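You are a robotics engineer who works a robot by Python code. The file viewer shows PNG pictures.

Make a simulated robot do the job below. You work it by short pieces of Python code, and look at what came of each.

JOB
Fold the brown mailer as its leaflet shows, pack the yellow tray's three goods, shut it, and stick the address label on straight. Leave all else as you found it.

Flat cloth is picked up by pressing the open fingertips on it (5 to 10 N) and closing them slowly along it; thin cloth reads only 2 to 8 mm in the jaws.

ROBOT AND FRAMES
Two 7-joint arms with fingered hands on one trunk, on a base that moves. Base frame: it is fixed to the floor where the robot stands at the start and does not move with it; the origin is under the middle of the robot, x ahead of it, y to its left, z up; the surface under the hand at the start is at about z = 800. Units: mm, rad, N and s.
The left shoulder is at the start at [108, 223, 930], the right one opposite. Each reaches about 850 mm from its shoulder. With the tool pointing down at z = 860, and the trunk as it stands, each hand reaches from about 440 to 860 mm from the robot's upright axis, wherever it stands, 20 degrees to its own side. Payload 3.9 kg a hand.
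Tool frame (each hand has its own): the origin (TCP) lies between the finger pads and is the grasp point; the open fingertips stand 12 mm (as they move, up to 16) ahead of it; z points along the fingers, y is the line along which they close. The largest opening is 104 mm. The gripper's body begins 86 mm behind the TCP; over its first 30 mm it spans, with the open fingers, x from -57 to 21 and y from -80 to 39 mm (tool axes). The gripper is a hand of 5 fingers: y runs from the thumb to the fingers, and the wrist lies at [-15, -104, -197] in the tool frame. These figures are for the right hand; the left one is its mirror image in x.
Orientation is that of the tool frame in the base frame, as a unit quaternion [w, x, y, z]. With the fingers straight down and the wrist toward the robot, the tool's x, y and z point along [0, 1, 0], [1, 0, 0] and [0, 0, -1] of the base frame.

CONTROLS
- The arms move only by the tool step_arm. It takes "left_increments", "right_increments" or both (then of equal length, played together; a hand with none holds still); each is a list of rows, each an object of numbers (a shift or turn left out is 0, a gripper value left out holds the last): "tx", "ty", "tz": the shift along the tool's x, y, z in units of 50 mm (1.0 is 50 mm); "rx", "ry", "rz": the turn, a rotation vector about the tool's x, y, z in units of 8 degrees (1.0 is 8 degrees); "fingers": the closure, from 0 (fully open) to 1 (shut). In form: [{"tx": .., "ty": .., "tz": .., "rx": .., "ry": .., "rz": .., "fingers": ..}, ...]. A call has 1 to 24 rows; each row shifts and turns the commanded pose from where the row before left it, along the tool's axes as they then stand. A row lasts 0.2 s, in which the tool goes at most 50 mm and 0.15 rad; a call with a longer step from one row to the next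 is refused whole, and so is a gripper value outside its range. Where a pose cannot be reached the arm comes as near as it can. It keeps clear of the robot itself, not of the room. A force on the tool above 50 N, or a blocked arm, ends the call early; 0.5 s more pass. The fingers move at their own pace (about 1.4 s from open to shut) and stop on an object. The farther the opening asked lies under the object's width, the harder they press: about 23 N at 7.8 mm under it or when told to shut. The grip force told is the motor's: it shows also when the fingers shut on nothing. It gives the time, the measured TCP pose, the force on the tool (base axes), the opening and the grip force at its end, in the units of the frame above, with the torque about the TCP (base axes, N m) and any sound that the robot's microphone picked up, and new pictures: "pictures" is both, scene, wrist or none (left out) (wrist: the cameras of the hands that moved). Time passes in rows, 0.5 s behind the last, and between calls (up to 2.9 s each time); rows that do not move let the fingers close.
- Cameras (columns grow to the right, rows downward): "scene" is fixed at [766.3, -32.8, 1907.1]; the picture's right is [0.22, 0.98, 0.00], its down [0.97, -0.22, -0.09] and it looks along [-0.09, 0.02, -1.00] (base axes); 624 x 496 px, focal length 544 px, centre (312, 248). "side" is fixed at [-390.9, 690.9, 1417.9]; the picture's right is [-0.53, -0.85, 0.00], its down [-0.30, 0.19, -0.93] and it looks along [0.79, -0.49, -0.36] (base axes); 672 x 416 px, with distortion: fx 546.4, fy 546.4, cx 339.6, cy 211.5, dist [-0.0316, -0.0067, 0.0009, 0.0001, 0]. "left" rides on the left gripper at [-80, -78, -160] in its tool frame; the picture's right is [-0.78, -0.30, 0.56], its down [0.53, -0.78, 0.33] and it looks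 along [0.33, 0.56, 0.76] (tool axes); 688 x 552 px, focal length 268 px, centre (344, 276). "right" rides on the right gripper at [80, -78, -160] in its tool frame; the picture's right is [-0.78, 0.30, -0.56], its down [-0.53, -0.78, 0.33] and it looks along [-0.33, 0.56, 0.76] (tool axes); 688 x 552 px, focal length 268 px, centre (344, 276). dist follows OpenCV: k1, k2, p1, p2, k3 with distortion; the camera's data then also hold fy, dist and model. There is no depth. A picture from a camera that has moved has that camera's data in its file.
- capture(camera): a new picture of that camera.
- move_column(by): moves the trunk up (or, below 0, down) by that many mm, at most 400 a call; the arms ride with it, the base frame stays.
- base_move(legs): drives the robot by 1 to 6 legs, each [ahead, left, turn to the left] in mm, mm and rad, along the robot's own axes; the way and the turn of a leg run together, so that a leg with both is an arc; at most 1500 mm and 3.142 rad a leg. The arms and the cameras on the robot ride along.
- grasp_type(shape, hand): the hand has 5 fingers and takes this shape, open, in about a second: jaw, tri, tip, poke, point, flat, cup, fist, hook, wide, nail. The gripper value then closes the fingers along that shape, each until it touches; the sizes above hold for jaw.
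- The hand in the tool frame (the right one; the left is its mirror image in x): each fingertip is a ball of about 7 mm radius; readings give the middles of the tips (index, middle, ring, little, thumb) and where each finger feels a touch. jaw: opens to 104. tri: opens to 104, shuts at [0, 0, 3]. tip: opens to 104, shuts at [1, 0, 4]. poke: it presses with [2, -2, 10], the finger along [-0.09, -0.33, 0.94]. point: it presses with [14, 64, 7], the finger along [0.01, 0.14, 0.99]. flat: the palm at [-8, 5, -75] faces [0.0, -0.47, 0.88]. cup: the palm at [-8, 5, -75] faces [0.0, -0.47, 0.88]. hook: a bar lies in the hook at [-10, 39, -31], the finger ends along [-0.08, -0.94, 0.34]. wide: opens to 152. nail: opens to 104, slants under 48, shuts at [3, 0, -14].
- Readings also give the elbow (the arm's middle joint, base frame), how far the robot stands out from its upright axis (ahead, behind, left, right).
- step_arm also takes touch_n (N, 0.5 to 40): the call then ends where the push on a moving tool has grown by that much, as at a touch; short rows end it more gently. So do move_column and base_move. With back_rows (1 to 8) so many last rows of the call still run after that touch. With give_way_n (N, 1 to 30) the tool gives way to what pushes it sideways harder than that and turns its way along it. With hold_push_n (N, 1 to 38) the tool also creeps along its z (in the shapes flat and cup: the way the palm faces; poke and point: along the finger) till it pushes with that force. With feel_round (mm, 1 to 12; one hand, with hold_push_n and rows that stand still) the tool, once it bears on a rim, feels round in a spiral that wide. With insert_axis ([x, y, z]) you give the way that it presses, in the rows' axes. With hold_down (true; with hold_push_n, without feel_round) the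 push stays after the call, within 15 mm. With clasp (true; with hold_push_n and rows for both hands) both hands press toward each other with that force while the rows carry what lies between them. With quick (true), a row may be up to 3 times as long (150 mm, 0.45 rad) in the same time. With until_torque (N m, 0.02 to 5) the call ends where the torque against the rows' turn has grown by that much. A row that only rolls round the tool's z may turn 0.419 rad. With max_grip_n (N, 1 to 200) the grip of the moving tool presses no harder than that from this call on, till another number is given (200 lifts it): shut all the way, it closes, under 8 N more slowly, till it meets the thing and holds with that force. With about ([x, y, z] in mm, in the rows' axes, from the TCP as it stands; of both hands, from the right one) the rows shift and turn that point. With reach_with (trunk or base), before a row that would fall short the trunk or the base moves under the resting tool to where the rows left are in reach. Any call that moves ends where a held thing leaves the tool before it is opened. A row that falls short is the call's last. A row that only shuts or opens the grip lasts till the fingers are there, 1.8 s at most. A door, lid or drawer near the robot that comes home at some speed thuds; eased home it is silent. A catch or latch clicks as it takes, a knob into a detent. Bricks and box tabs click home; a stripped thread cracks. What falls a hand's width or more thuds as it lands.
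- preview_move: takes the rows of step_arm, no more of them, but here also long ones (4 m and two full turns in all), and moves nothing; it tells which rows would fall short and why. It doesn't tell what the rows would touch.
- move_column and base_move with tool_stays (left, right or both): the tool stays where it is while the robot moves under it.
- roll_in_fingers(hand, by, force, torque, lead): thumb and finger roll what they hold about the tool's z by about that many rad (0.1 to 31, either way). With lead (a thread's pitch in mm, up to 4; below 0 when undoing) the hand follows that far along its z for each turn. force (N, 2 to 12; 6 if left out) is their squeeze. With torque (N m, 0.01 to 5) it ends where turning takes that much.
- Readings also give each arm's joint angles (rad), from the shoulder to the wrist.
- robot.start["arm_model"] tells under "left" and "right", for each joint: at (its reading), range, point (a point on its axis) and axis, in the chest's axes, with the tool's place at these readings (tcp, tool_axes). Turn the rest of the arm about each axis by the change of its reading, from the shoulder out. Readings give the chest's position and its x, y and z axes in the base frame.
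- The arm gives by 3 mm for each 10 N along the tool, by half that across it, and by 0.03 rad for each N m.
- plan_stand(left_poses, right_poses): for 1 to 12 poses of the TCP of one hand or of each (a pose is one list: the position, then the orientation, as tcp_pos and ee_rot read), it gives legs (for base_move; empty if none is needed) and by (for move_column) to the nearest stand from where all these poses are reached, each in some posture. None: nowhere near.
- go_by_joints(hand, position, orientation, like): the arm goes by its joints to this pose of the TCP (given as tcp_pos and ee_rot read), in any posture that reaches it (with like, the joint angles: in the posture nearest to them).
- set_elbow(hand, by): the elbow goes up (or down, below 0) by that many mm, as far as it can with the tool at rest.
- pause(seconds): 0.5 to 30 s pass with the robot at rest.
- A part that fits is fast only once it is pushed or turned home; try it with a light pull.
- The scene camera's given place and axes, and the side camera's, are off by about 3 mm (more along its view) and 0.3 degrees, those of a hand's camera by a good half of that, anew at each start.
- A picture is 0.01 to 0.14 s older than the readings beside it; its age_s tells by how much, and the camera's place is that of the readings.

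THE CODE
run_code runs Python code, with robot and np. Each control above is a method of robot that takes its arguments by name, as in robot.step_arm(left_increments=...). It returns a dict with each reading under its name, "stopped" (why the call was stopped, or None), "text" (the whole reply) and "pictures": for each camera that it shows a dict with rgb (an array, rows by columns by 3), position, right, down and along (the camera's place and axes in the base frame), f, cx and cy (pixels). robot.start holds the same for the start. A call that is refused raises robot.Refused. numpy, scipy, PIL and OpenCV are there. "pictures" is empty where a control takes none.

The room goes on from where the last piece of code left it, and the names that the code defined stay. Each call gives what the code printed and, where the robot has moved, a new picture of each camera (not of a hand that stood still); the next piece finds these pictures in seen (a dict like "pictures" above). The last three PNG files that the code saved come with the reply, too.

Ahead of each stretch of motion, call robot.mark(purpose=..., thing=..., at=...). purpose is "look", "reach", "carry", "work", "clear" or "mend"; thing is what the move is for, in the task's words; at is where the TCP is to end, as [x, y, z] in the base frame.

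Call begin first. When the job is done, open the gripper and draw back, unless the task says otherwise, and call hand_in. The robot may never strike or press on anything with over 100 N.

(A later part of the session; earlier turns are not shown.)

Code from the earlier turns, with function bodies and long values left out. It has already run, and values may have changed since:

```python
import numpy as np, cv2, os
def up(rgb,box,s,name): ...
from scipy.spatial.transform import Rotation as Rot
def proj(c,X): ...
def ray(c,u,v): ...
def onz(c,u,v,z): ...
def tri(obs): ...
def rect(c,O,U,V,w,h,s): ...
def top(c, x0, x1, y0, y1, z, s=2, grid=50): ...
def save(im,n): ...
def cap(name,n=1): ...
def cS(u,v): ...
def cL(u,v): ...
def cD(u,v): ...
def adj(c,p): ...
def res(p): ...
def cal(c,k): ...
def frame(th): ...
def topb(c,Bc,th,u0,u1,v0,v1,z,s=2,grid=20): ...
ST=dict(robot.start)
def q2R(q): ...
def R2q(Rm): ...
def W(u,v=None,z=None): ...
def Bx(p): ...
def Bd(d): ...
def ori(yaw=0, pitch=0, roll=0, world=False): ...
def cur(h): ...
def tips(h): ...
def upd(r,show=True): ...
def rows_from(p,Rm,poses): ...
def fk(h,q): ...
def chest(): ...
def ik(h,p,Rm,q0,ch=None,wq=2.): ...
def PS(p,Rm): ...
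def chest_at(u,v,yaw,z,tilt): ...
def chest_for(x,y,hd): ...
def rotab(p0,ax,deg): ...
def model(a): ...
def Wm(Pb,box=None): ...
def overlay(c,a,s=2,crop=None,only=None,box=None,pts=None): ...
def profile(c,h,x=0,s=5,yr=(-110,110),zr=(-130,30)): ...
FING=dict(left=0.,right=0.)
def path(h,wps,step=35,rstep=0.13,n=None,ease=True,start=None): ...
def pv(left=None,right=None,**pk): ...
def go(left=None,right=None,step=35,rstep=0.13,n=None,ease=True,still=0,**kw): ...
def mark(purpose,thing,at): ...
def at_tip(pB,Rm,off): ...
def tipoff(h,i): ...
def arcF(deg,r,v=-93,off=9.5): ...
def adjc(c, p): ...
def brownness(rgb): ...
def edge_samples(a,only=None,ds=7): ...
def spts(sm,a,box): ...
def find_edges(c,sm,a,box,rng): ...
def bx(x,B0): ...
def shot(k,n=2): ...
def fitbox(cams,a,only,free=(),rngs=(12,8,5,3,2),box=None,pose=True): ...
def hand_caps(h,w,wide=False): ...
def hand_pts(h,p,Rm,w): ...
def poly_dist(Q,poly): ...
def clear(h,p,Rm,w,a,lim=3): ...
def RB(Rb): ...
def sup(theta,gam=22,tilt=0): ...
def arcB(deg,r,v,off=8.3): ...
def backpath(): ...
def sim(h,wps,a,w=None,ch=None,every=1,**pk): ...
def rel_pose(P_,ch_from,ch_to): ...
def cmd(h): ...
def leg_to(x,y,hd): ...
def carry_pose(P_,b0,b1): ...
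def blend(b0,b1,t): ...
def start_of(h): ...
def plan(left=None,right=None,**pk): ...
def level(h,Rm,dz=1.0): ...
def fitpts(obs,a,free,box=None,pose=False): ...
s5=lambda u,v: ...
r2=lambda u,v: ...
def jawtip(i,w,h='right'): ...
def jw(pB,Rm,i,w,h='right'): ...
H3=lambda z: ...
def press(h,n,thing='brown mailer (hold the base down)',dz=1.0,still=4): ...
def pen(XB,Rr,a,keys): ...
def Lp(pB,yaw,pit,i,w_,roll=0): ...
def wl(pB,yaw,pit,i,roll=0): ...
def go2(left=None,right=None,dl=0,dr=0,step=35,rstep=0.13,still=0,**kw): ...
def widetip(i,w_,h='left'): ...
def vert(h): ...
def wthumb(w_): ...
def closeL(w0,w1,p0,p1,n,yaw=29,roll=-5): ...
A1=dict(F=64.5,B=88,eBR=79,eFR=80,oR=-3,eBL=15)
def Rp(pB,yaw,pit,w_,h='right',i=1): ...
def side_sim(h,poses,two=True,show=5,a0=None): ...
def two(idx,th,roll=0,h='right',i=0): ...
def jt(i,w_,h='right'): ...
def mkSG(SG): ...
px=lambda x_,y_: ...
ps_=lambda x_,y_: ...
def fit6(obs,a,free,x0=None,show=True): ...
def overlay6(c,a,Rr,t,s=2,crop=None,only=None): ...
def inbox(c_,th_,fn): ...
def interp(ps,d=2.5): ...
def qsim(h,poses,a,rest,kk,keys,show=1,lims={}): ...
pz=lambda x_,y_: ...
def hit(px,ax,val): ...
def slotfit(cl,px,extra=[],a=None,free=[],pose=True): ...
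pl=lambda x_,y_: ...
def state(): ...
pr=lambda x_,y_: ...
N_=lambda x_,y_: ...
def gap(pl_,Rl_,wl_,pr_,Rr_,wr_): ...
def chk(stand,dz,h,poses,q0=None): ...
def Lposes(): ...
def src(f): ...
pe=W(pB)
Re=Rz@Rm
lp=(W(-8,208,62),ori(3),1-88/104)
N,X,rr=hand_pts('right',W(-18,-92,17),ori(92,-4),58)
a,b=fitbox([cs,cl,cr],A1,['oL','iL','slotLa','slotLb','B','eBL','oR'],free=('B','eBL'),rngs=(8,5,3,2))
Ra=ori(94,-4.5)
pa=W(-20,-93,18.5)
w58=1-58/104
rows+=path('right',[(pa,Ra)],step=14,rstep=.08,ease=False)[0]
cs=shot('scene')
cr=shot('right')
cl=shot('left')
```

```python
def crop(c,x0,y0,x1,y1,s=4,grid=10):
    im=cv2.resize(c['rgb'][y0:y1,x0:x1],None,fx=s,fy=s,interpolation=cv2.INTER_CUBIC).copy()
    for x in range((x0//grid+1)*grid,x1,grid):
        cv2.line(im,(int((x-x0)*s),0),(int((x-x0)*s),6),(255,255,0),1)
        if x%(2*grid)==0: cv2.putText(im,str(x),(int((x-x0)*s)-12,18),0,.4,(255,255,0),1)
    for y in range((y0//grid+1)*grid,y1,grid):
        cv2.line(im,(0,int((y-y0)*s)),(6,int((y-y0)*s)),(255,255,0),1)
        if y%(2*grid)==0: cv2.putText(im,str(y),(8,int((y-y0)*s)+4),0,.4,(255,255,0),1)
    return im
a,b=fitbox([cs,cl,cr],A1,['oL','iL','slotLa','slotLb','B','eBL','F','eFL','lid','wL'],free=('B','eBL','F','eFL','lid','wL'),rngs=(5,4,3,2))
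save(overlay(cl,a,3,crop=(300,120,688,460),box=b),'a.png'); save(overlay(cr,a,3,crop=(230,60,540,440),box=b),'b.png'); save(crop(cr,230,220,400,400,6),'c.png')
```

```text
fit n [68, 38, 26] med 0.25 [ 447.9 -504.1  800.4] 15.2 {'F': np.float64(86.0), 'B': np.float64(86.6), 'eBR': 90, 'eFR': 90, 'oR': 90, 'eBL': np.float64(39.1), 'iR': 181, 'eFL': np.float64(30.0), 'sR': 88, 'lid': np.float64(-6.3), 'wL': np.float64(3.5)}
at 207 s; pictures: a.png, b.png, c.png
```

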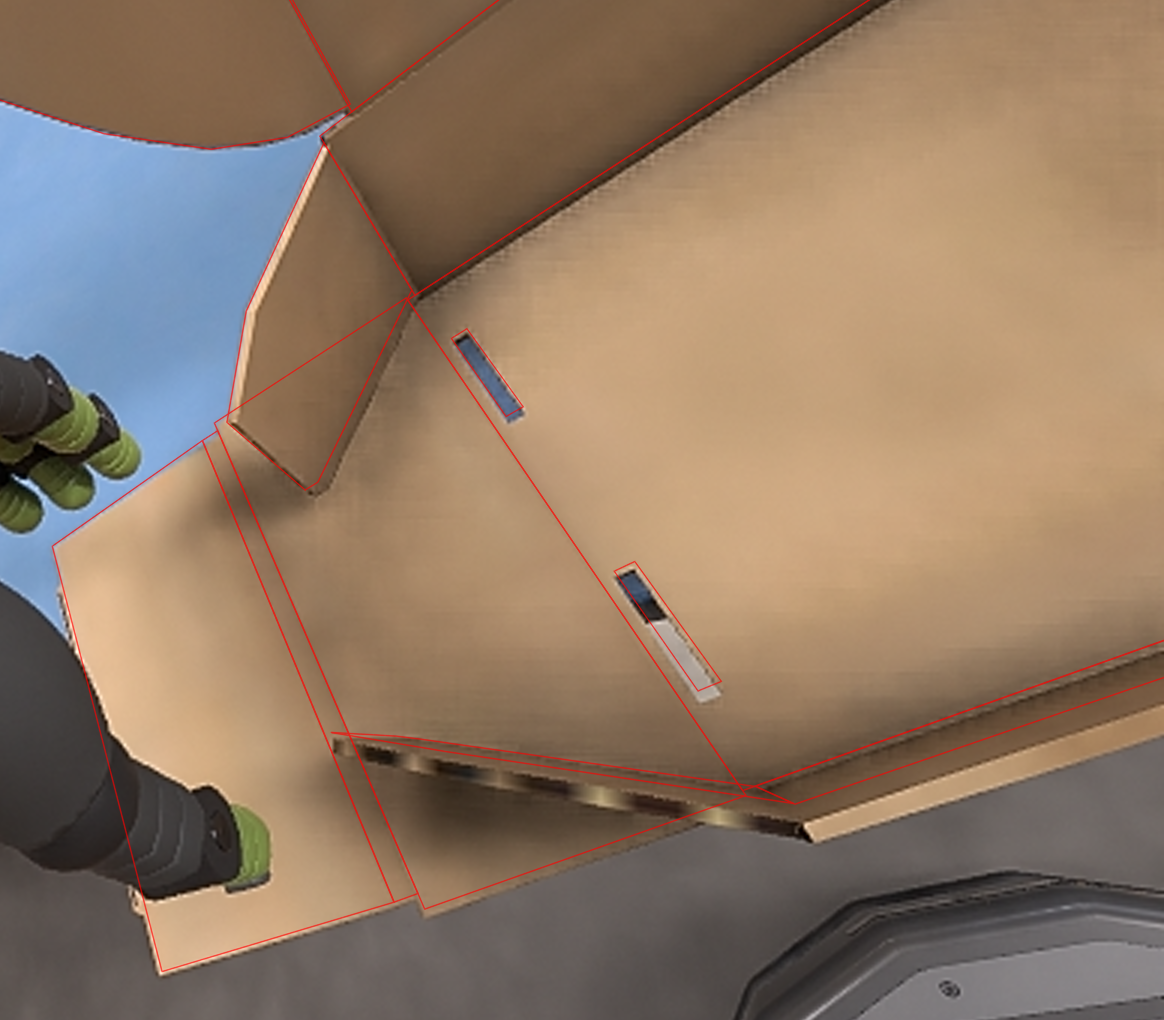

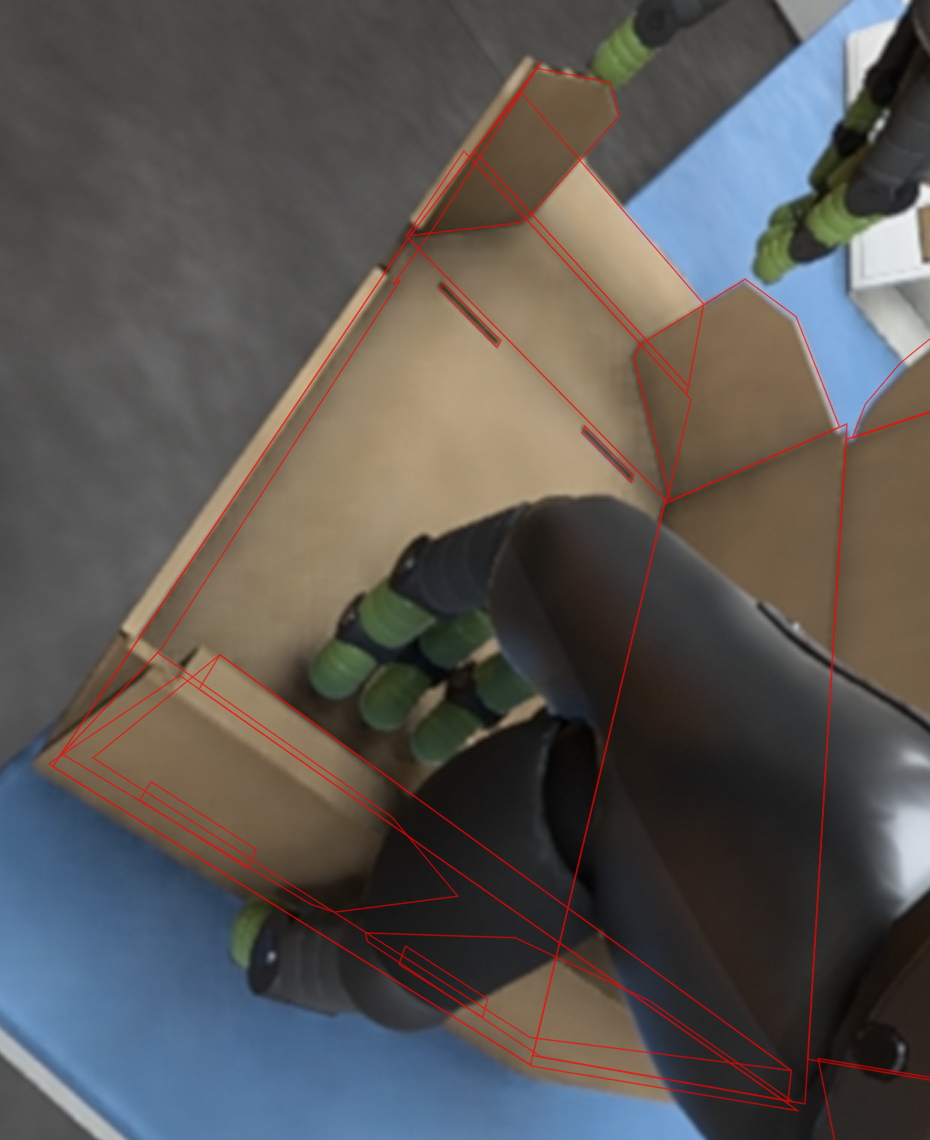

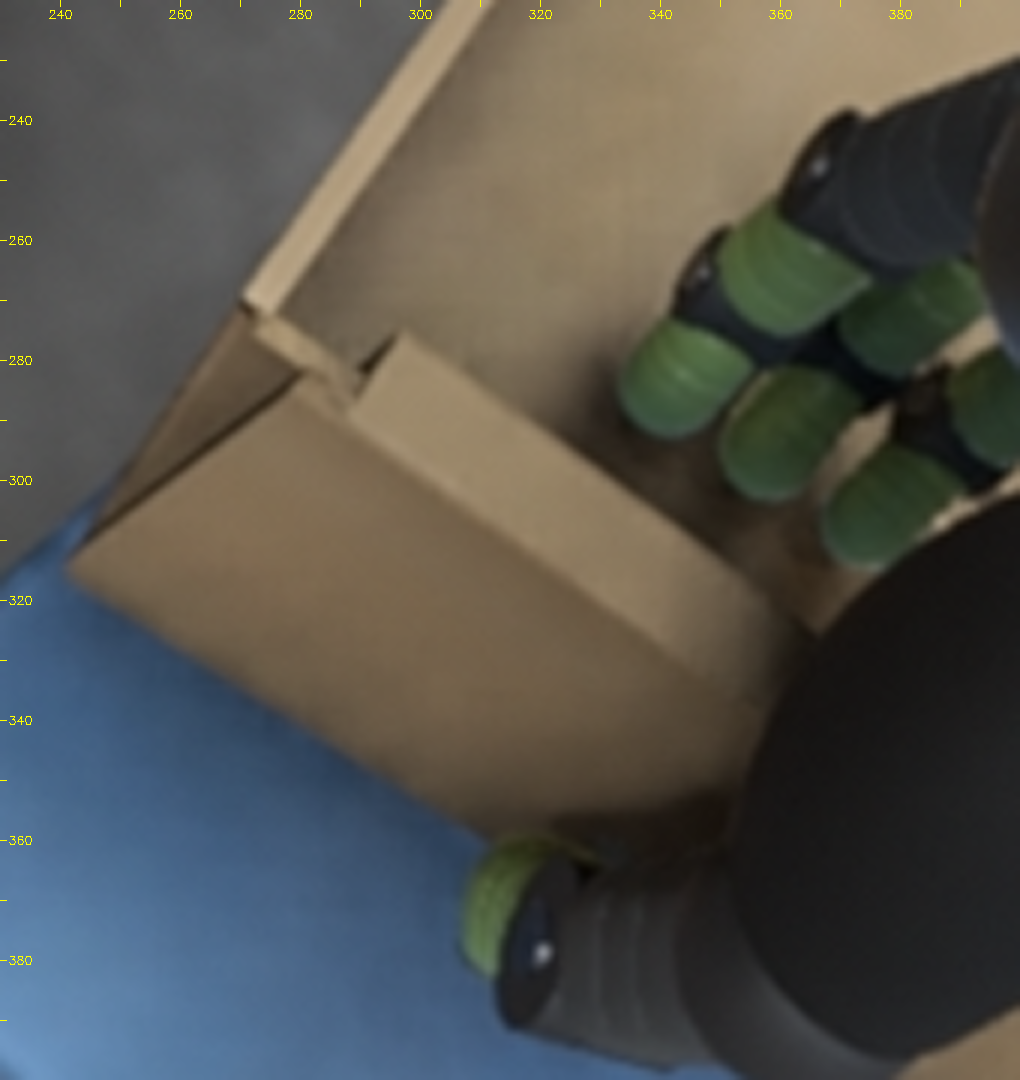

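```python
obs=[(cl,'F',(-149.5,115.5),np.array([570.3,397.3])),(cl,'eFL',(-131.6,187.5),np.array([411.5,369.]))]
BOX=dict(c=np.array([447.9,-504.6,800.4]),th=np.radians(15.1))
A1.update(B=86,lid=-6,wL=3.5,eBL=39)
A1,_=fitpts(obs,A1,['F','eFL'])
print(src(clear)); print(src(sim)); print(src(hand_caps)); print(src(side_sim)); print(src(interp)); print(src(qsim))
```

```text
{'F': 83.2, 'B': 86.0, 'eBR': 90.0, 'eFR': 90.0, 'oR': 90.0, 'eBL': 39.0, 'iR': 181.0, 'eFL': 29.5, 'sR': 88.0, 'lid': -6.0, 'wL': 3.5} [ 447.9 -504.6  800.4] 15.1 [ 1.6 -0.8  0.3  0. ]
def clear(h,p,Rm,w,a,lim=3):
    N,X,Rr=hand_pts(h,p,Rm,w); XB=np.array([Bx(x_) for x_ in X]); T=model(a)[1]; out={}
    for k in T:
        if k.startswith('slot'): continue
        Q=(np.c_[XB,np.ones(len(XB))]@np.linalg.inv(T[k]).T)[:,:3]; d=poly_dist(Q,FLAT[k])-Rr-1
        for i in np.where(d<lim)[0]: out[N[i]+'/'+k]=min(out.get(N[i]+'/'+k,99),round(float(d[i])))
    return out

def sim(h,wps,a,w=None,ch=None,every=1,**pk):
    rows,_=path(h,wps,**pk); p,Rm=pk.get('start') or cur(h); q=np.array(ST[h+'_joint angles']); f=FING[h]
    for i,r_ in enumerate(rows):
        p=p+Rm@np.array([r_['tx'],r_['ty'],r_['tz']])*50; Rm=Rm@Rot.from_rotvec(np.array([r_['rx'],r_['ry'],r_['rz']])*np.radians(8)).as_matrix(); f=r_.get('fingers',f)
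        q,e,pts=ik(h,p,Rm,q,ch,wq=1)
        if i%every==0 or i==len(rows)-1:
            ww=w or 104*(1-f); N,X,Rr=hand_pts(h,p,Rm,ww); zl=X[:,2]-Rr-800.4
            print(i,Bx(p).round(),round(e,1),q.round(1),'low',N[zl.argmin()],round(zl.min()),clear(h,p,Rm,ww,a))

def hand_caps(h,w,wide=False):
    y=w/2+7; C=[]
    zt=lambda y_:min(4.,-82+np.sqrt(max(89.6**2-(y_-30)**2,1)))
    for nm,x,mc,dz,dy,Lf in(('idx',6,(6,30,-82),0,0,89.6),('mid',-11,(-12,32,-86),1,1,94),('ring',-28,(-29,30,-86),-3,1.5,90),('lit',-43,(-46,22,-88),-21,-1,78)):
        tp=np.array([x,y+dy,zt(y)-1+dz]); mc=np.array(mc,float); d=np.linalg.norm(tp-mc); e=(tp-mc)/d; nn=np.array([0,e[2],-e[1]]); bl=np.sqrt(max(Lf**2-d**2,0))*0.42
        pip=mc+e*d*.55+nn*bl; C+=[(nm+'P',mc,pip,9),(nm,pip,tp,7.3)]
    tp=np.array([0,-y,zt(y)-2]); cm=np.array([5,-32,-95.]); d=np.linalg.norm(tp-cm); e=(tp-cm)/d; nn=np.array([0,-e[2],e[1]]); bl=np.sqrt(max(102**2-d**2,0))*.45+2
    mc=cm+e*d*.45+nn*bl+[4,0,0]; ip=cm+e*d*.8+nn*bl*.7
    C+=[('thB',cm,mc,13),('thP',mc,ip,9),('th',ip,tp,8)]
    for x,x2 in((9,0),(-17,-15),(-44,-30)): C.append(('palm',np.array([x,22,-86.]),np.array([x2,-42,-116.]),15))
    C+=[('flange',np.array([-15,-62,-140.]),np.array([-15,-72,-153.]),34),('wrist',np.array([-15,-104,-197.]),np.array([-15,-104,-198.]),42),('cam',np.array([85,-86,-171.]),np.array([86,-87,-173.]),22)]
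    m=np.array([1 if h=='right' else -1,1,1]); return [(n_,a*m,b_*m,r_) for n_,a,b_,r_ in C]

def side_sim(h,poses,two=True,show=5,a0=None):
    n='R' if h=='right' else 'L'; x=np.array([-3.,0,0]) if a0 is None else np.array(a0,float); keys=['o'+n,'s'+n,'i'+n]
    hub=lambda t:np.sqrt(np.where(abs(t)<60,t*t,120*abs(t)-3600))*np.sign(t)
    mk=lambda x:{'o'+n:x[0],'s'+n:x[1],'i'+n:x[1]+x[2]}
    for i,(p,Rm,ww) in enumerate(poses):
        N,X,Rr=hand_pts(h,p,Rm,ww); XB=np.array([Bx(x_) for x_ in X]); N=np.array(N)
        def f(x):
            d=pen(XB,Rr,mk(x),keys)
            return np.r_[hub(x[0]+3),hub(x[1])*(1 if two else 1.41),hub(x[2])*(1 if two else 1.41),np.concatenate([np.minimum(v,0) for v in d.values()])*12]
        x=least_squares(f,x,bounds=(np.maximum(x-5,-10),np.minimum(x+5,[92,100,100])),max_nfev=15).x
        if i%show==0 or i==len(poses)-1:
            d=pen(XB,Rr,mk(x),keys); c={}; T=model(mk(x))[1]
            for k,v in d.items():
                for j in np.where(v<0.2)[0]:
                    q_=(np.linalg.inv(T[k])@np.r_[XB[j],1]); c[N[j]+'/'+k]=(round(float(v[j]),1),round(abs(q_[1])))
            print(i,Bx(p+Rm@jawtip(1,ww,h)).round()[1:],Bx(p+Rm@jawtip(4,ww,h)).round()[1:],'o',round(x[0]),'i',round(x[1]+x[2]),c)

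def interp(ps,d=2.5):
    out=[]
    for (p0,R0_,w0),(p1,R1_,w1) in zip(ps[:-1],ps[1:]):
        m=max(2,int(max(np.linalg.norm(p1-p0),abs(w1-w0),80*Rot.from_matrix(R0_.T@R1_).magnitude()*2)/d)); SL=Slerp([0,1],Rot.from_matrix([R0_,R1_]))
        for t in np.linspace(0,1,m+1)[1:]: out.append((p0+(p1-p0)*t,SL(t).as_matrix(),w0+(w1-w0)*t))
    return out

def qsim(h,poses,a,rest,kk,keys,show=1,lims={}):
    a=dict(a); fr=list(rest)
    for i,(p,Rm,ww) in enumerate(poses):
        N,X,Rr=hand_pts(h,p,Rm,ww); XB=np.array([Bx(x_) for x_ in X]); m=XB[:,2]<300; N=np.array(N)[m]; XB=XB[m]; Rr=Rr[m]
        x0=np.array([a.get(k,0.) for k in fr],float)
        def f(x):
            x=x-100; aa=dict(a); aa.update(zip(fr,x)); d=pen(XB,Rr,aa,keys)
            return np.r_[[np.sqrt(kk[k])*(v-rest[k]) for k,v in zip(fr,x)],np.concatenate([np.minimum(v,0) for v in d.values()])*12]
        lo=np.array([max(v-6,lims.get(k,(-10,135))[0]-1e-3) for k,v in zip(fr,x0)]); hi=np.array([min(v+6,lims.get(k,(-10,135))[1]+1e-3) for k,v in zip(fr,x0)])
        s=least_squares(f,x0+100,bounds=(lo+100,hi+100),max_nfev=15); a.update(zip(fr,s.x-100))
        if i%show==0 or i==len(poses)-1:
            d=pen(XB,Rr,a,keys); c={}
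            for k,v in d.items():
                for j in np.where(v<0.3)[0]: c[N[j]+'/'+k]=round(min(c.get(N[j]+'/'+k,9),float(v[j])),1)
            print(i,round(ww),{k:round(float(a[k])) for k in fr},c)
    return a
at 207 s; pictures: none, as the robot has not moved
```

```python
p,Rm=cur('left')
R3=ori(3)
ps=[(p,Rm,87),(W(-7,190,56),R3,88),(W(-4,150,54),R3,88),(W(-1,120,54),R3,88),(W(0,99,54),R3,88)]
a=qsim('left',interp(ps,3),A1,{'eFL':29.5,'eBL':39},{'eFL':1,'eBL':1},['eFL','eBL','F','B','lid','wL'],show=3)
print(clear('left',*ps[-1],a,lim=8))
print(gap(*ps[-1],*cur('right'),55))
```

```text
0 87 {'eFL': 30, 'eBL': 39} {}
3 88 {'eFL': 30, 'eBL': 39} {}
6 88 {'eFL': 30, 'eBL': 39} {}
9 88 {'eFL': 31, 'eBL': 39} {'th/eFL': -0.0}
12 88 {'eFL': 37, 'eBL': 43} {'th/eFL': -0.1, 'idx/eBL': -0.0}
15 88 {'eFL': 44, 'eBL': 50} {'thP/eFL': 0.1, 'th/eFL': -0.1, 'idx/eBL': -0.1}
18 88 {'eFL': 53, 'eBL': 58} {'thP/eFL': -0.3, 'th/eFL': 0.2, 'idx/eBL': -0.1}
21 88 {'eFL': 67, 'eBL': 68} {'thP/eFL': -0.5, 'idx/eBL': -0.2}
24 88 {'eFL': 83, 'eBL': 81} {'thP/eFL': -0.8, 'th/eFL': 0.2, 'idx/eBL': -0.2}
27 88 {'eFL': 101, 'eBL': 97} {'thP/eFL': -1.2, 'th/eFL': -0.2, 'idx/eBL': -0.3}
30 88 {'eFL': 119, 'eBL': 114} {'thP/eFL': -1.2, 'th/eFL': -0.2, 'idx/eBL': -0.6}
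33 88 {'eFL': 133, 'eBL': 129} {'thP/eFL': -1.2, 'th/eFL': -0.2, 'idx/eBL': -0.8}
35 88 {'eFL': 135, 'eBL': 135} {'thP/eFL': -4.0, 'th/eFL': -3.0, 'idx/eBL': -2.0}
{'thP/eFL': -4, 'th/eFL': -3, 'idx/eBL': -2}
(np.float64(117.2), 'cam', 'palm')
at 207 s; pictures: none, as the robot has not moved
```

```python
wp=[(W(-6,185,56),R3),(W(-4,150,54),R3),(W(-1,120,54),R3),(W(0,102,54),R3)]
mark('work','brown mailer (fold the two left ears in)',wp[-1][0])
r=go(left=wp,step=16)
state()
cs=shot('scene'); cr=shot('right'); cl=shot('left')
a=dict(A1,eFL=130,eBL=128)
save(overlay(cs,a,3,crop=(0,80,220,280)),'a.png'); save(overlay(cl,a,1.5),'b.png'); save(overlay(cr,a,3,crop=(230,60,540,440)),'c.png')
```

```text
t 209.0 stopped: None
  l tcpB [ -0.2 102.3  53.5] F [-0.4  3.4  0.1] w 92.0 gf 7.9 idx [50.9 99.4 47.9] th [-51.5 100.6  49.3]
  r tcpB [-21.2 -91.5  14.8] F [-2.  -0.2 21. ] w 53.9 gf 0.4 idx [-29.8 -58.2   9.7] th [ -19.1 -129.6   13.9]
   | left_touch: [[-9.7, 57.6, 2.5], -, -, -, [-3.3, -59.0, 1.9]]
   | right_still pressing with: 22
   | right_touch: [[9.7, 35.3, 10.9], [-8.1, 30.9, 10.7], -, -, [2.2, -32.1, -56.9]]
   | left joints allow a turn about the tool's z of: [4.189, -1.047]
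left tcp [ -0.2 102.3  53.5] yaw 2.9 pitch -0.4 roll 0.1 [array([51., 99., 48.]), array([ 50., 116.,  49.]), array([ 51., 132.,  54.]), array([ 49., 148.,  69.]), array([-51., 101.,  49.])]
right tcp [-21.2 -91.5  14.8] yaw 93.7 pitch -3.2 roll -0.3 [array([-30., -58.,  10.]), array([-12., -59.,  10.]), array([  4., -61.,  14.]), array([ 19., -58.,  25.]), array([ -19., -130.,   14.])]
at 210 s; pictures: scene, left, side, a.png, b.png, c.png
```

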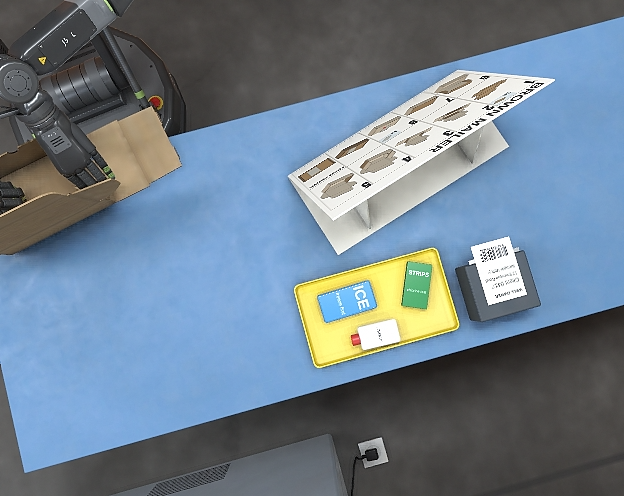

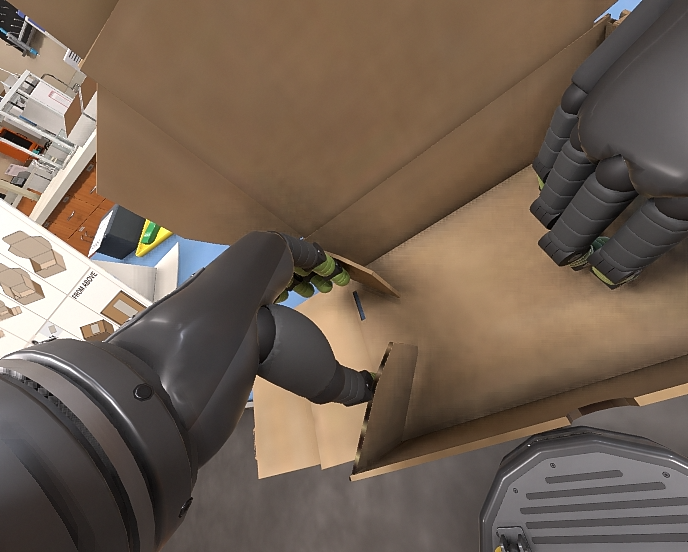

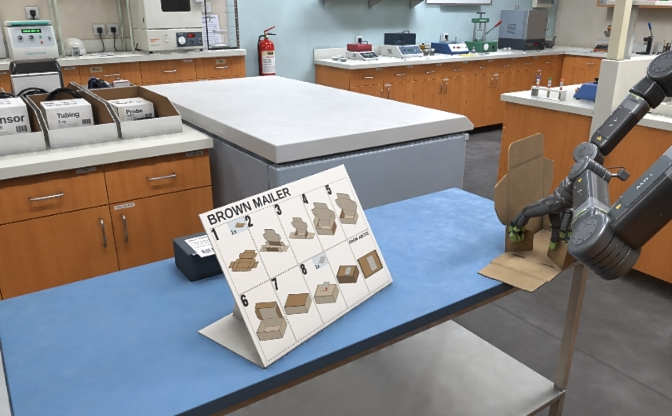

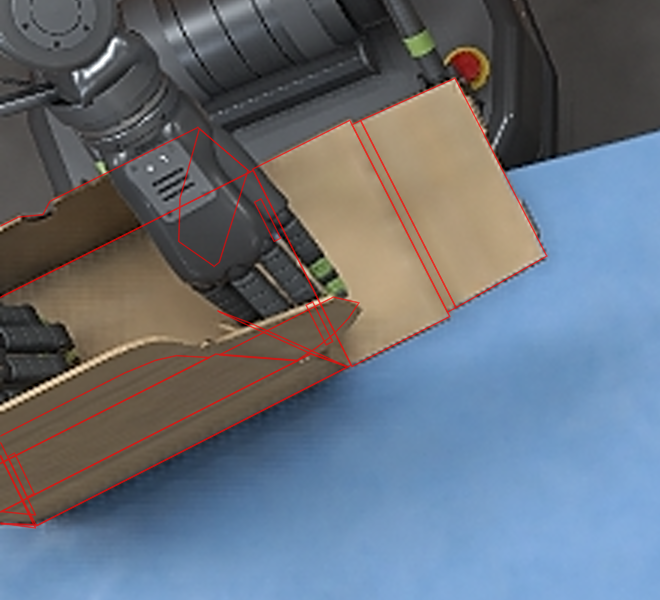

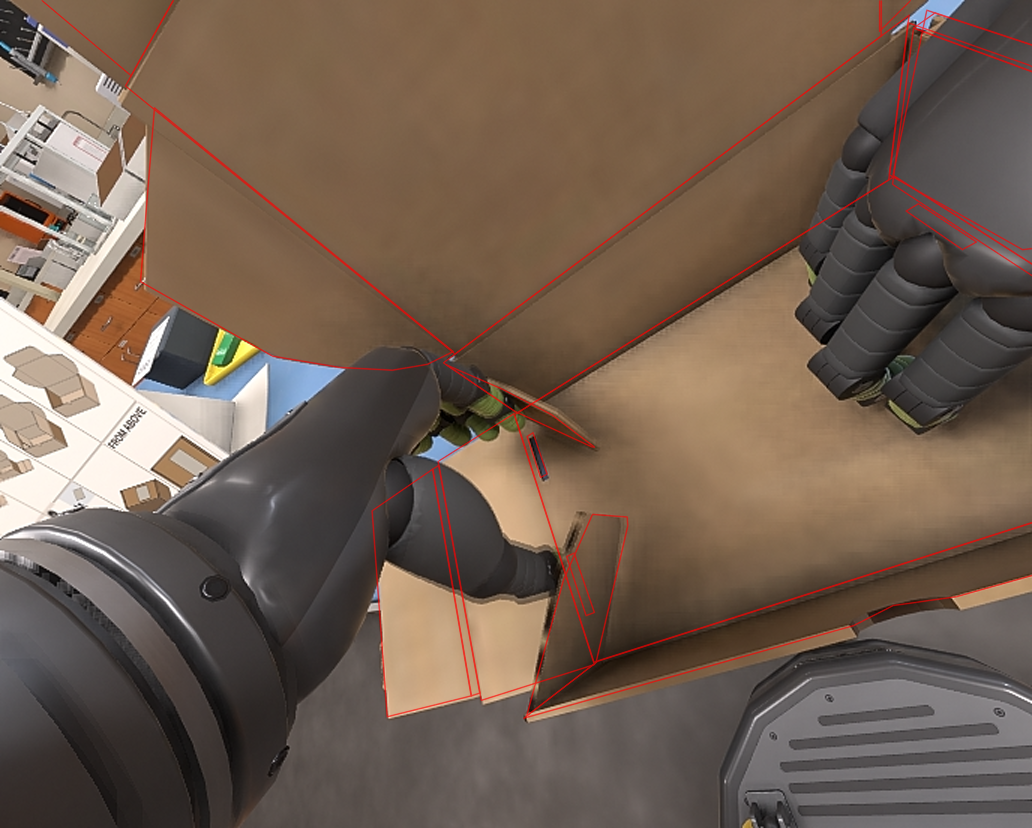

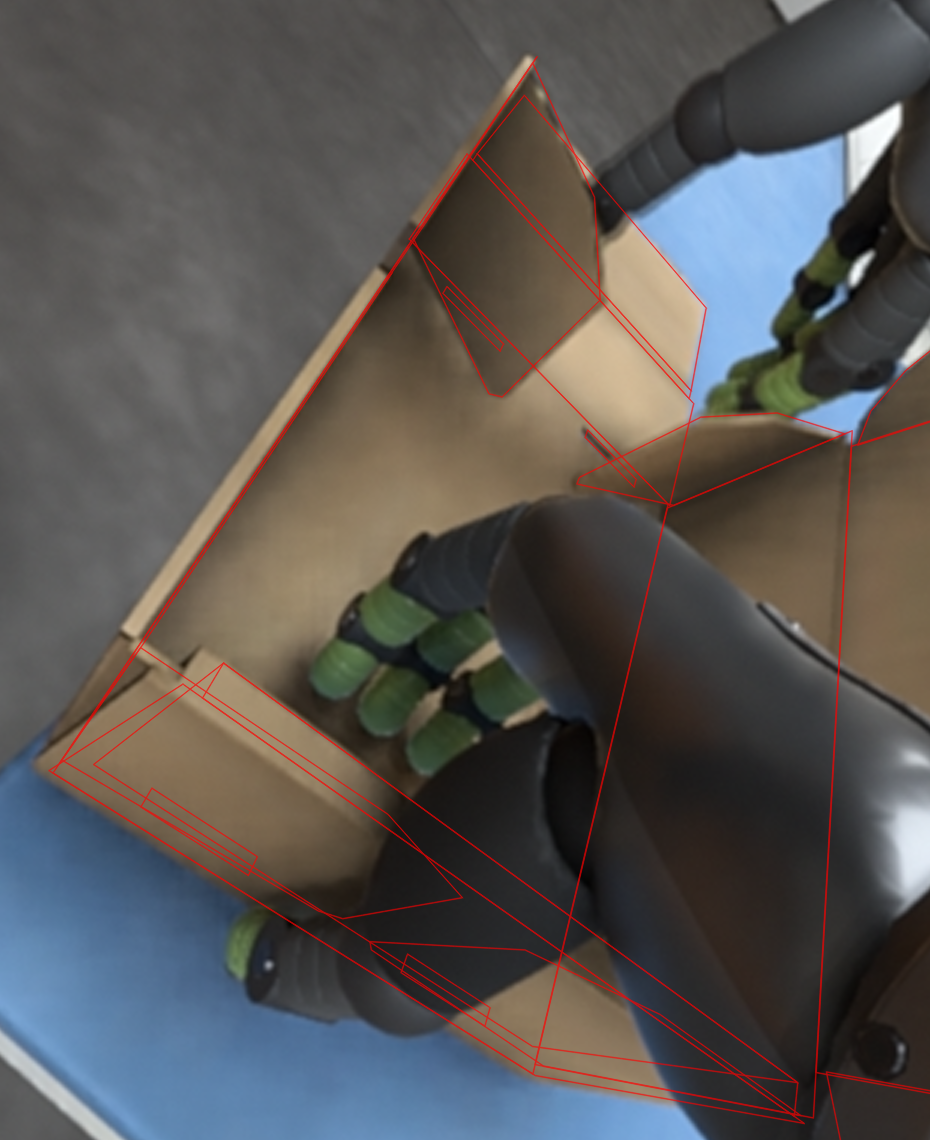

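```python
def tableclear(h,p,Rm,w):
    N,X,Rr=hand_pts(h,p,Rm,w); dx=(402.6-0.0461*(X[:,1]+675.4))-X[:,0]; dz=X[:,2]-800.4
    d=np.where((dx>0)&(dz>0),np.hypot(dx,dz),np.maximum(dx,dz))-Rr; i=d.argmin(); return N[i],round(float(d[i]),1)
h='left'
u1=[(W(-3,150,56),R3,1-88/104),(W(-14,225,78),ori(-20,12),1-95/104),jw((-50,297,22),ori(-55,46),1,104,h),jw((-48,288,-16),ori(-60,50),1,104,h),jw((-42,250,-22),ori(-60,50),1,104,h)]
a=dict(A1,eFL=68,eBL=68)
rows,_=path(h,u1,start=cmd(h)); p,Rm=cur(h); q=np.array(ST[h+'_joint angles']); f=FING[h]
for i,r_ in enumerate(rows):
    p=p+Rm@np.array([r_['tx'],r_['ty'],r_['tz']])*50; Rm=Rm@Rot.from_rotvec(np.array([r_['rx'],r_['ry'],r_['rz']])*np.radians(8)).as_matrix(); f=r_.get('fingers',f)
    q,e,pts=ik(h,p,Rm,q,None,wq=1); ww=104*(1-f)
    print(i,Bx(p+Rm@jt(1,ww,h)).round(),round(e,1),q.round(1),tableclear(h,p,Rm,ww),clear(h,p,Rm,ww,a,6))
print([Bx(p+Rm@jt(i,104,h)).round() for i in range(5)])
print(pv(left=u1)['text'])
```

```text
0 [ 49. 135.  50.] 0.0 [ 0.5  0.5 -1.   1.9  0.1 -1.5  1.1] ('mid', 42.4) {'thP/eFL': -1, 'th/eFL': 0, 'idx/eBL': 1, 'mid/eBL': -2}
1 [ 47. 166.  52.] 0.0 [ 0.4  0.6 -0.9  2.   0.1 -1.5  1.1] ('mid', 44.9) {}
2 [ 46. 185.  61.] 0.0 [ 0.4  0.7 -0.9  2.1  0.1 -1.3  1.1] ('mid', 53.8) {}
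3 [ 46. 200.  73.] 0.0 [ 0.3  0.9 -0.9  2.1  0.1 -1.1  1.1] ('mid', 65.6) {}
4 [ 43. 212.  83.] 0.0 [ 0.3  1.  -0.9  2.2  0.1 -1.   1. ] ('mid', 75.5) {}
5 [ 36. 225.  87.] 0.0 [ 0.2  1.1 -0.9  2.1  0.1 -0.7  1. ] ('mid', 79.7) {}
6 [ 23. 240.  86.] 0.0 [ 0.1  1.2 -0.8  2.1 -0.1 -0.5  1.1] ('mid', 78.6) {}
7 [  7. 256.  79.] 0.0 [-0.2  1.1 -0.5  2.  -0.2 -0.2  1.2] ('mid', 72.6) {}
8 [-10. 272.  69.] 0.0 [-0.4  1.  -0.3  1.9 -0.3  0.1  1.1] ('mid', 64.2) {}
9 [-27. 285.  56.] 0.0 [-0.5  1.  -0.2  1.7 -0.3  0.4  1. ] ('ring', 58.2) {}
10 [-41. 294.  40.] 0.0 [-0.4  0.9 -0.2  1.5 -0.3  0.7  0.9] ('ring', 53.6) {}
11 [-50. 298.  23.] 0.0 [-0.3  0.8 -0.3  1.3 -0.3  1.   0.8] ('ring', 50.5) {}
12 [-50. 292. -10.] 0.0 [-0.1  0.7 -0.4  1.  -0.4  1.2  0.8] ('lit', 41.6) {}
13 [-45. 272. -22.] 0.0 [-0.1  0.7 -0.4  0.9 -0.4  1.2  0.7] ('lit', 31.7) {}
14 [-43. 250. -23.] 0.0 [-0.1  0.6 -0.4  1.  -0.4  1.2  0.7] ('lit', 24.6) {'idxP/iL': -2, 'idx/iL': -1, 'midP/iL': 4, 'mid/iL': 1}
[array([-58., 243., -23.]), array([-43., 250., -23.]), array([-30., 261., -20.]), array([-25., 283., -10.]), array([ -91.,  313., -113.])]
15 rows: every row is in reach
left fingertips at the last pose, as now bent (base frame): [[326.0, -281.0, 767.0], [338.0, -271.0, 769.0], [348.0, -258.0, 773.0], [350.0, -238.0, 782.0], [286.0, -233.0, 694.0]]
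every row is in reach
left fingertips at the last pose, as now bent (base frame): [[326.0, -281.0, 767.0], [338.0, -271.0, 769.0], [348.0, -258.0, 773.0], [350.0, -238.0, 782.0], [286.0, -233.0, 694.0]]
at 210 s; pictures: scene, side
```

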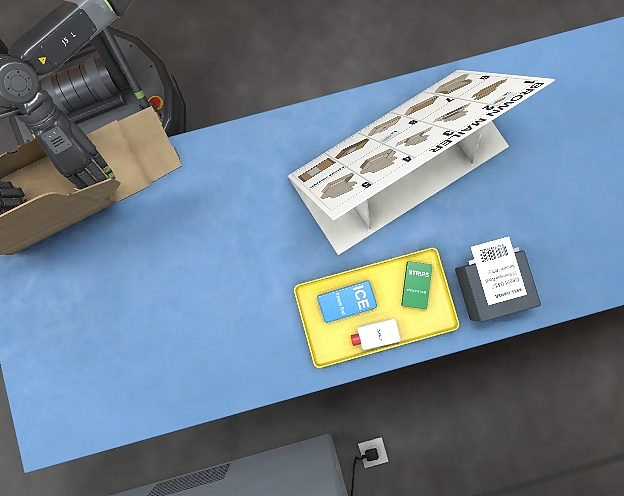

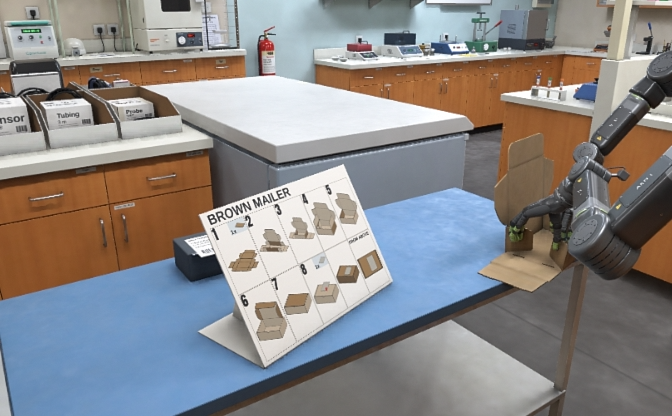

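```python
def J(pB,yaw,pitch,w_): 
    Rm=ori(yaw,pitch); return (W(pB)-Rm@jt(1,w_,'left'),Rm,w_)
SW=[J((-36,250,-23),-62,50,104),J((-28,241,30),-68,51,100),J((-18,217,78),-76,52,88),J((-10,168,110),-84,52,72),J((-8,120,114),-89,50,62),J((-8,86,108),-90,46,58)]
for idx,th in(((-25,64,85),(-19,128.5,50)),((-25,70,63),(-19,128,46)),((-25,82,43),(-19,127.5,39))):
    P_,x_=two(idx,th,h='left'); print(x_); SW.append(P_)
side_sim('left',interp(SW,3),show=6)
q=chk((29.1,-570.2,0.173),0,'left',[cur('left')]+[x[:2] for x in u1[:-1]]+SW)
for P_ in SW: print(gap(*P_,*cur('right'),55),tableclear('left',*P_),{k:v for k,v in clear('left',*P_,dict(A1,eFL=90,eBL=90,oL=90,iL=170),8).items() if k.split('/')[1] in('F','B','lid','wL','tuck')})
```

```text
[-90.  29.  58.]
[-90.  17.  45.]
[-90.   6.  31.]
0 [250. -19.] [ 314. -109.] o 2 i -10 {'idxP/iL': (-0.5, 274), 'idx/iL': (-2.9, 258), 'mid/iL': (-1.2, 261), 'ring/iL': (-0.9, 267)}
6 [247.  -1.] [311. -91.] o 5 i 9 {'idxP/iL': (-0.0, 273)}
12 [244.  16.] [308. -72.] o 9 i 13 {'idxP/iL': (-0.0, 274)}
18 [240.  33.] [304. -54.] o 14 i 16 {'idx/iL': (0.2, 255)}
24 [232.  48.] [295. -37.] o 21 i 17 {'idx/iL': (-0.1, 236)}
30 [224.  63.] [286. -19.] o 27 i 22 {'idx/iL': (-0.1, 238)}
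36 [217.  78.] [277.  -2.] o 32 i 28 {'idx/iL': (-0.1, 242)}
42 [203.  88.] [261.  11.] o 38 i 33 {'idx/iL': (-0.2, 239)}
48 [189.  97.] [245.  24.] o 44 i 39 {'idx/iL': (-0.2, 238)}
54 [175. 106.] [229.  37.] o 48 i 47 {'idx/iL': (-0.2, 242)}
60 [159. 111.] [212.  46.] o 51 i 58 {'idx/iL': (-0.2, 245), 'mid/iL': (-0.0, 245)}
66 [141. 113.] [193.  51.] o 48 i 79 {'idx/iL': (0.0, 255), 'mid/iL': (-0.3, 255)}
72 [123. 114.] [174.  56.] o 51 i 87 {'th/oL': (-0.0, 196), 'th/sL': (-0.0, 189), 'mid/iL': (-0.3, 263)}
78 [104. 112.] [156.  57.] o 64 i 84 {'th/oL': (-0.1, 185), 'mid/iL': (-0.3, 257)}
84 [ 86. 108.] [138.  57.] o 79 i 76 {'th/oL': (-0.1, 177), 'mid/iL': (-0.3, 250)}
90 [77. 99.] [134.  55.] o 82 i 84 {'th/oL': (-0.1, 174), 'idx/iL': (0.2, 248), 'mid/iL': (-0.3, 250)}
96 [68. 90.] [131.  53.] o 86 i 91 {'th/oL': (-0.1, 170), 'idx/iL': (0.0, 249), 'mid/iL': (-0.3, 250)}
102 [65. 79.] [129.  51.] o 88 i 101 {'th/oL': (-0.2, 168), 'idx/iL': (-0.1, 247), 'mid/iL': (-0.3, 249)}
108 [68. 67.] [128.  48.] o 88 i 115 {'th/oL': (-0.3, 166), 'idx/iL': (-0.2, 244), 'mid/iL': (-0.3, 246)}
114 [74. 55.] [128.  45.] o 88 i 131 {'th/oL': (-0.5, 162), 'idx/iL': (-0.3, 242), 'mid/iL': (-0.2, 243)}
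120 [82. 43.] [127.  41.] o 89 i 147 {'th/oL': (-0.8, 158), 'idx/iL': (-0.5, 241), 'mid/iL': (-0.1, 242)}
  l 0 0.0 [ 0.5  0.4 -1.   1.9  0.  -1.5  1.2] elbow [ 121. -199. 1005.] wrist [ 319. -424. 1052.]
  l 1 0.0 [ 0.4  0.6 -0.9  2.   0.1 -1.5  1.1] elbow [  94. -161. 1017.] wrist [ 302. -379. 1054.]
  l 2 0.0 [ 0.3  1.  -0.9  2.2  0.1 -0.9  1. ] elbow [  13.  -63. 1101.] wrist [ 234. -264. 1050.]
  l 3 0.0 [-0.3  0.9 -0.4  1.3 -0.2  1.   0.7] elbow [ -85. -111. 1054.] wrist [127. -62. 843.]
  l 4 0.0 [-0.   0.7 -0.5  0.9 -0.3  1.2  0.7] elbow [ -32. -139. 1017.] wrist [146. -53. 787.]
  l 5 0.0 [ 0.   0.7 -0.5  0.9 -0.4  1.2  0.7] elbow [ -16. -150. 1007.] wrist [174. -80. 781.]
  l 6 0.0 [ 0.   0.8 -0.5  1.1 -0.4  1.2  0.8] elbow [ -18. -122. 1030.] wrist [206. -71. 831.]
  l 7 0.0 [ 0.1  0.8 -0.6  1.2 -0.4  1.2  1. ] elbow [   2. -105. 1046.] wrist [254. -75. 879.]
  l 8 0.0 [ 0.3  0.8 -0.7  1.3 -0.5  1.2  1.1] elbow [  36. -105. 1049.] wrist [ 308. -111.  918.]
  l 9 0.0 [ 0.4  0.7 -0.8  1.3 -0.6  1.1  1.2] elbow [  65. -116. 1046.] wrist [ 345. -153.  934.]
  l 10 0.0 [ 0.4  0.7 -0.8  1.4 -0.7  1.   1.3] elbow [  80. -121. 1045.] wrist [ 358. -188.  947.]
  l 11 0.0 [ 0.6  0.8 -1.1  1.5 -1.   0.8  1.7] elbow [ 106. -105. 1075.] wrist [ 370. -230.  993.]
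  l 12 0.0 [ 0.8  0.8 -1.2  1.6 -1.3  0.7  2. ] elbow [ 130. -100. 1097.] wrist [ 377. -257. 1016.]
  l 13 0.0 [ 0.9  0.7 -1.4  1.6 -1.5  0.8  2.2] elbow [ 154. -104. 1111.] wrist [ 384. -284. 1030.]
(np.float64(282.5), 'idx', 'midP') ('lit', 16.5) {}
(np.float64(265.8), 'idx', 'midP') ('ring', 29.1) {}
(np.float64(243.9), 'idx', 'midP') ('th', 42.0) {}
(np.float64(202.7), 'mid', 'litP') ('th', 39.8) {}
(np.float64(157.1), 'mid', 'midP') ('th', 48.8) {}
(np.float64(122.5), 'mid', 'midP') ('th', 49.2) {}
(np.float64(96.4), 'mid', 'midP') ('th', 43.5) {}
(np.float64(98.0), 'mid', 'midP') ('th', 39.6) {}
(np.float64(100.8), 'ringP', 'litP') ('th', 32.5) {}
at 210 s; pictures: none, as the robot has not moved
```

```python
u1=[(W(-3,150,56),R3,1-88/104),(W(-12,222,76),ori(-20,12),1-95/104),jw((-46,297,22),ori(-55,46),1,104,h),jw((-43,289,-18),ori(-61,50),1,104,h),jw((-36,251,-28),ori(-62,50),1,104,h)]
mark('reach','brown mailer (under the left side panel)',u1[-1][0])
r=go(left=u1)
state()
cs=shot('scene'); cr=shot('right'); cl=shot('left')
A1.update(eFL=68,eBL=68)
save(overlay(cs,A1,3,crop=(0,80,220,280)),'a.png'); save(overlay(cl,A1,1.5),'b.png'); save(overlay(cr,A1,3,crop=(230,60,540,440)),'c.png')
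```

```text
t 214.0 stopped: None
  l tcpB [-67.8 281.7 -72.2] F [-0.4 -0.8  0.1] w 102.1 gf 0.0 idx [-55.2 244.7 -29.6] th [ -84.5  313.7 -118.4]
  r tcpB [-21.2 -91.4  14.8] F [-0.5  0.  21.2] w 53.9 gf 0.3 idx [-29.8 -58.1   9.7] th [ -18.3 -130.    13.8]
   | right_still pressing with: 22
   | right_touch: [[9.8, 35.0, 11.1], [-8.5, 31.3, 11.3], -, -, [2.1, -32.7, -56.8]]
   | left joints allow a turn about the tool's z of: [3.665, -4.712]
left tcp [-67.8 281.7 -72.2] yaw -61.8 pitch 50.3 roll 0.0 [array([-55., 245., -30.]), array([-38., 251., -29.]), array([-26., 261., -26.]), array([-19., 283., -17.]), array([ -84.,  314., -118.])]
right tcp [-21.2 -91.4  14.8] yaw 93.7 pitch -3.2 roll -0.3 [array([-30., -58.,  10.]), array([-12., -59.,  10.]), array([  4., -61.,  14.]), array([ 19., -58.,  25.]), array([ -18., -130.,   14.])]
at 214 s; pictures: scene, left, side, a.png, b.png, c.png
```

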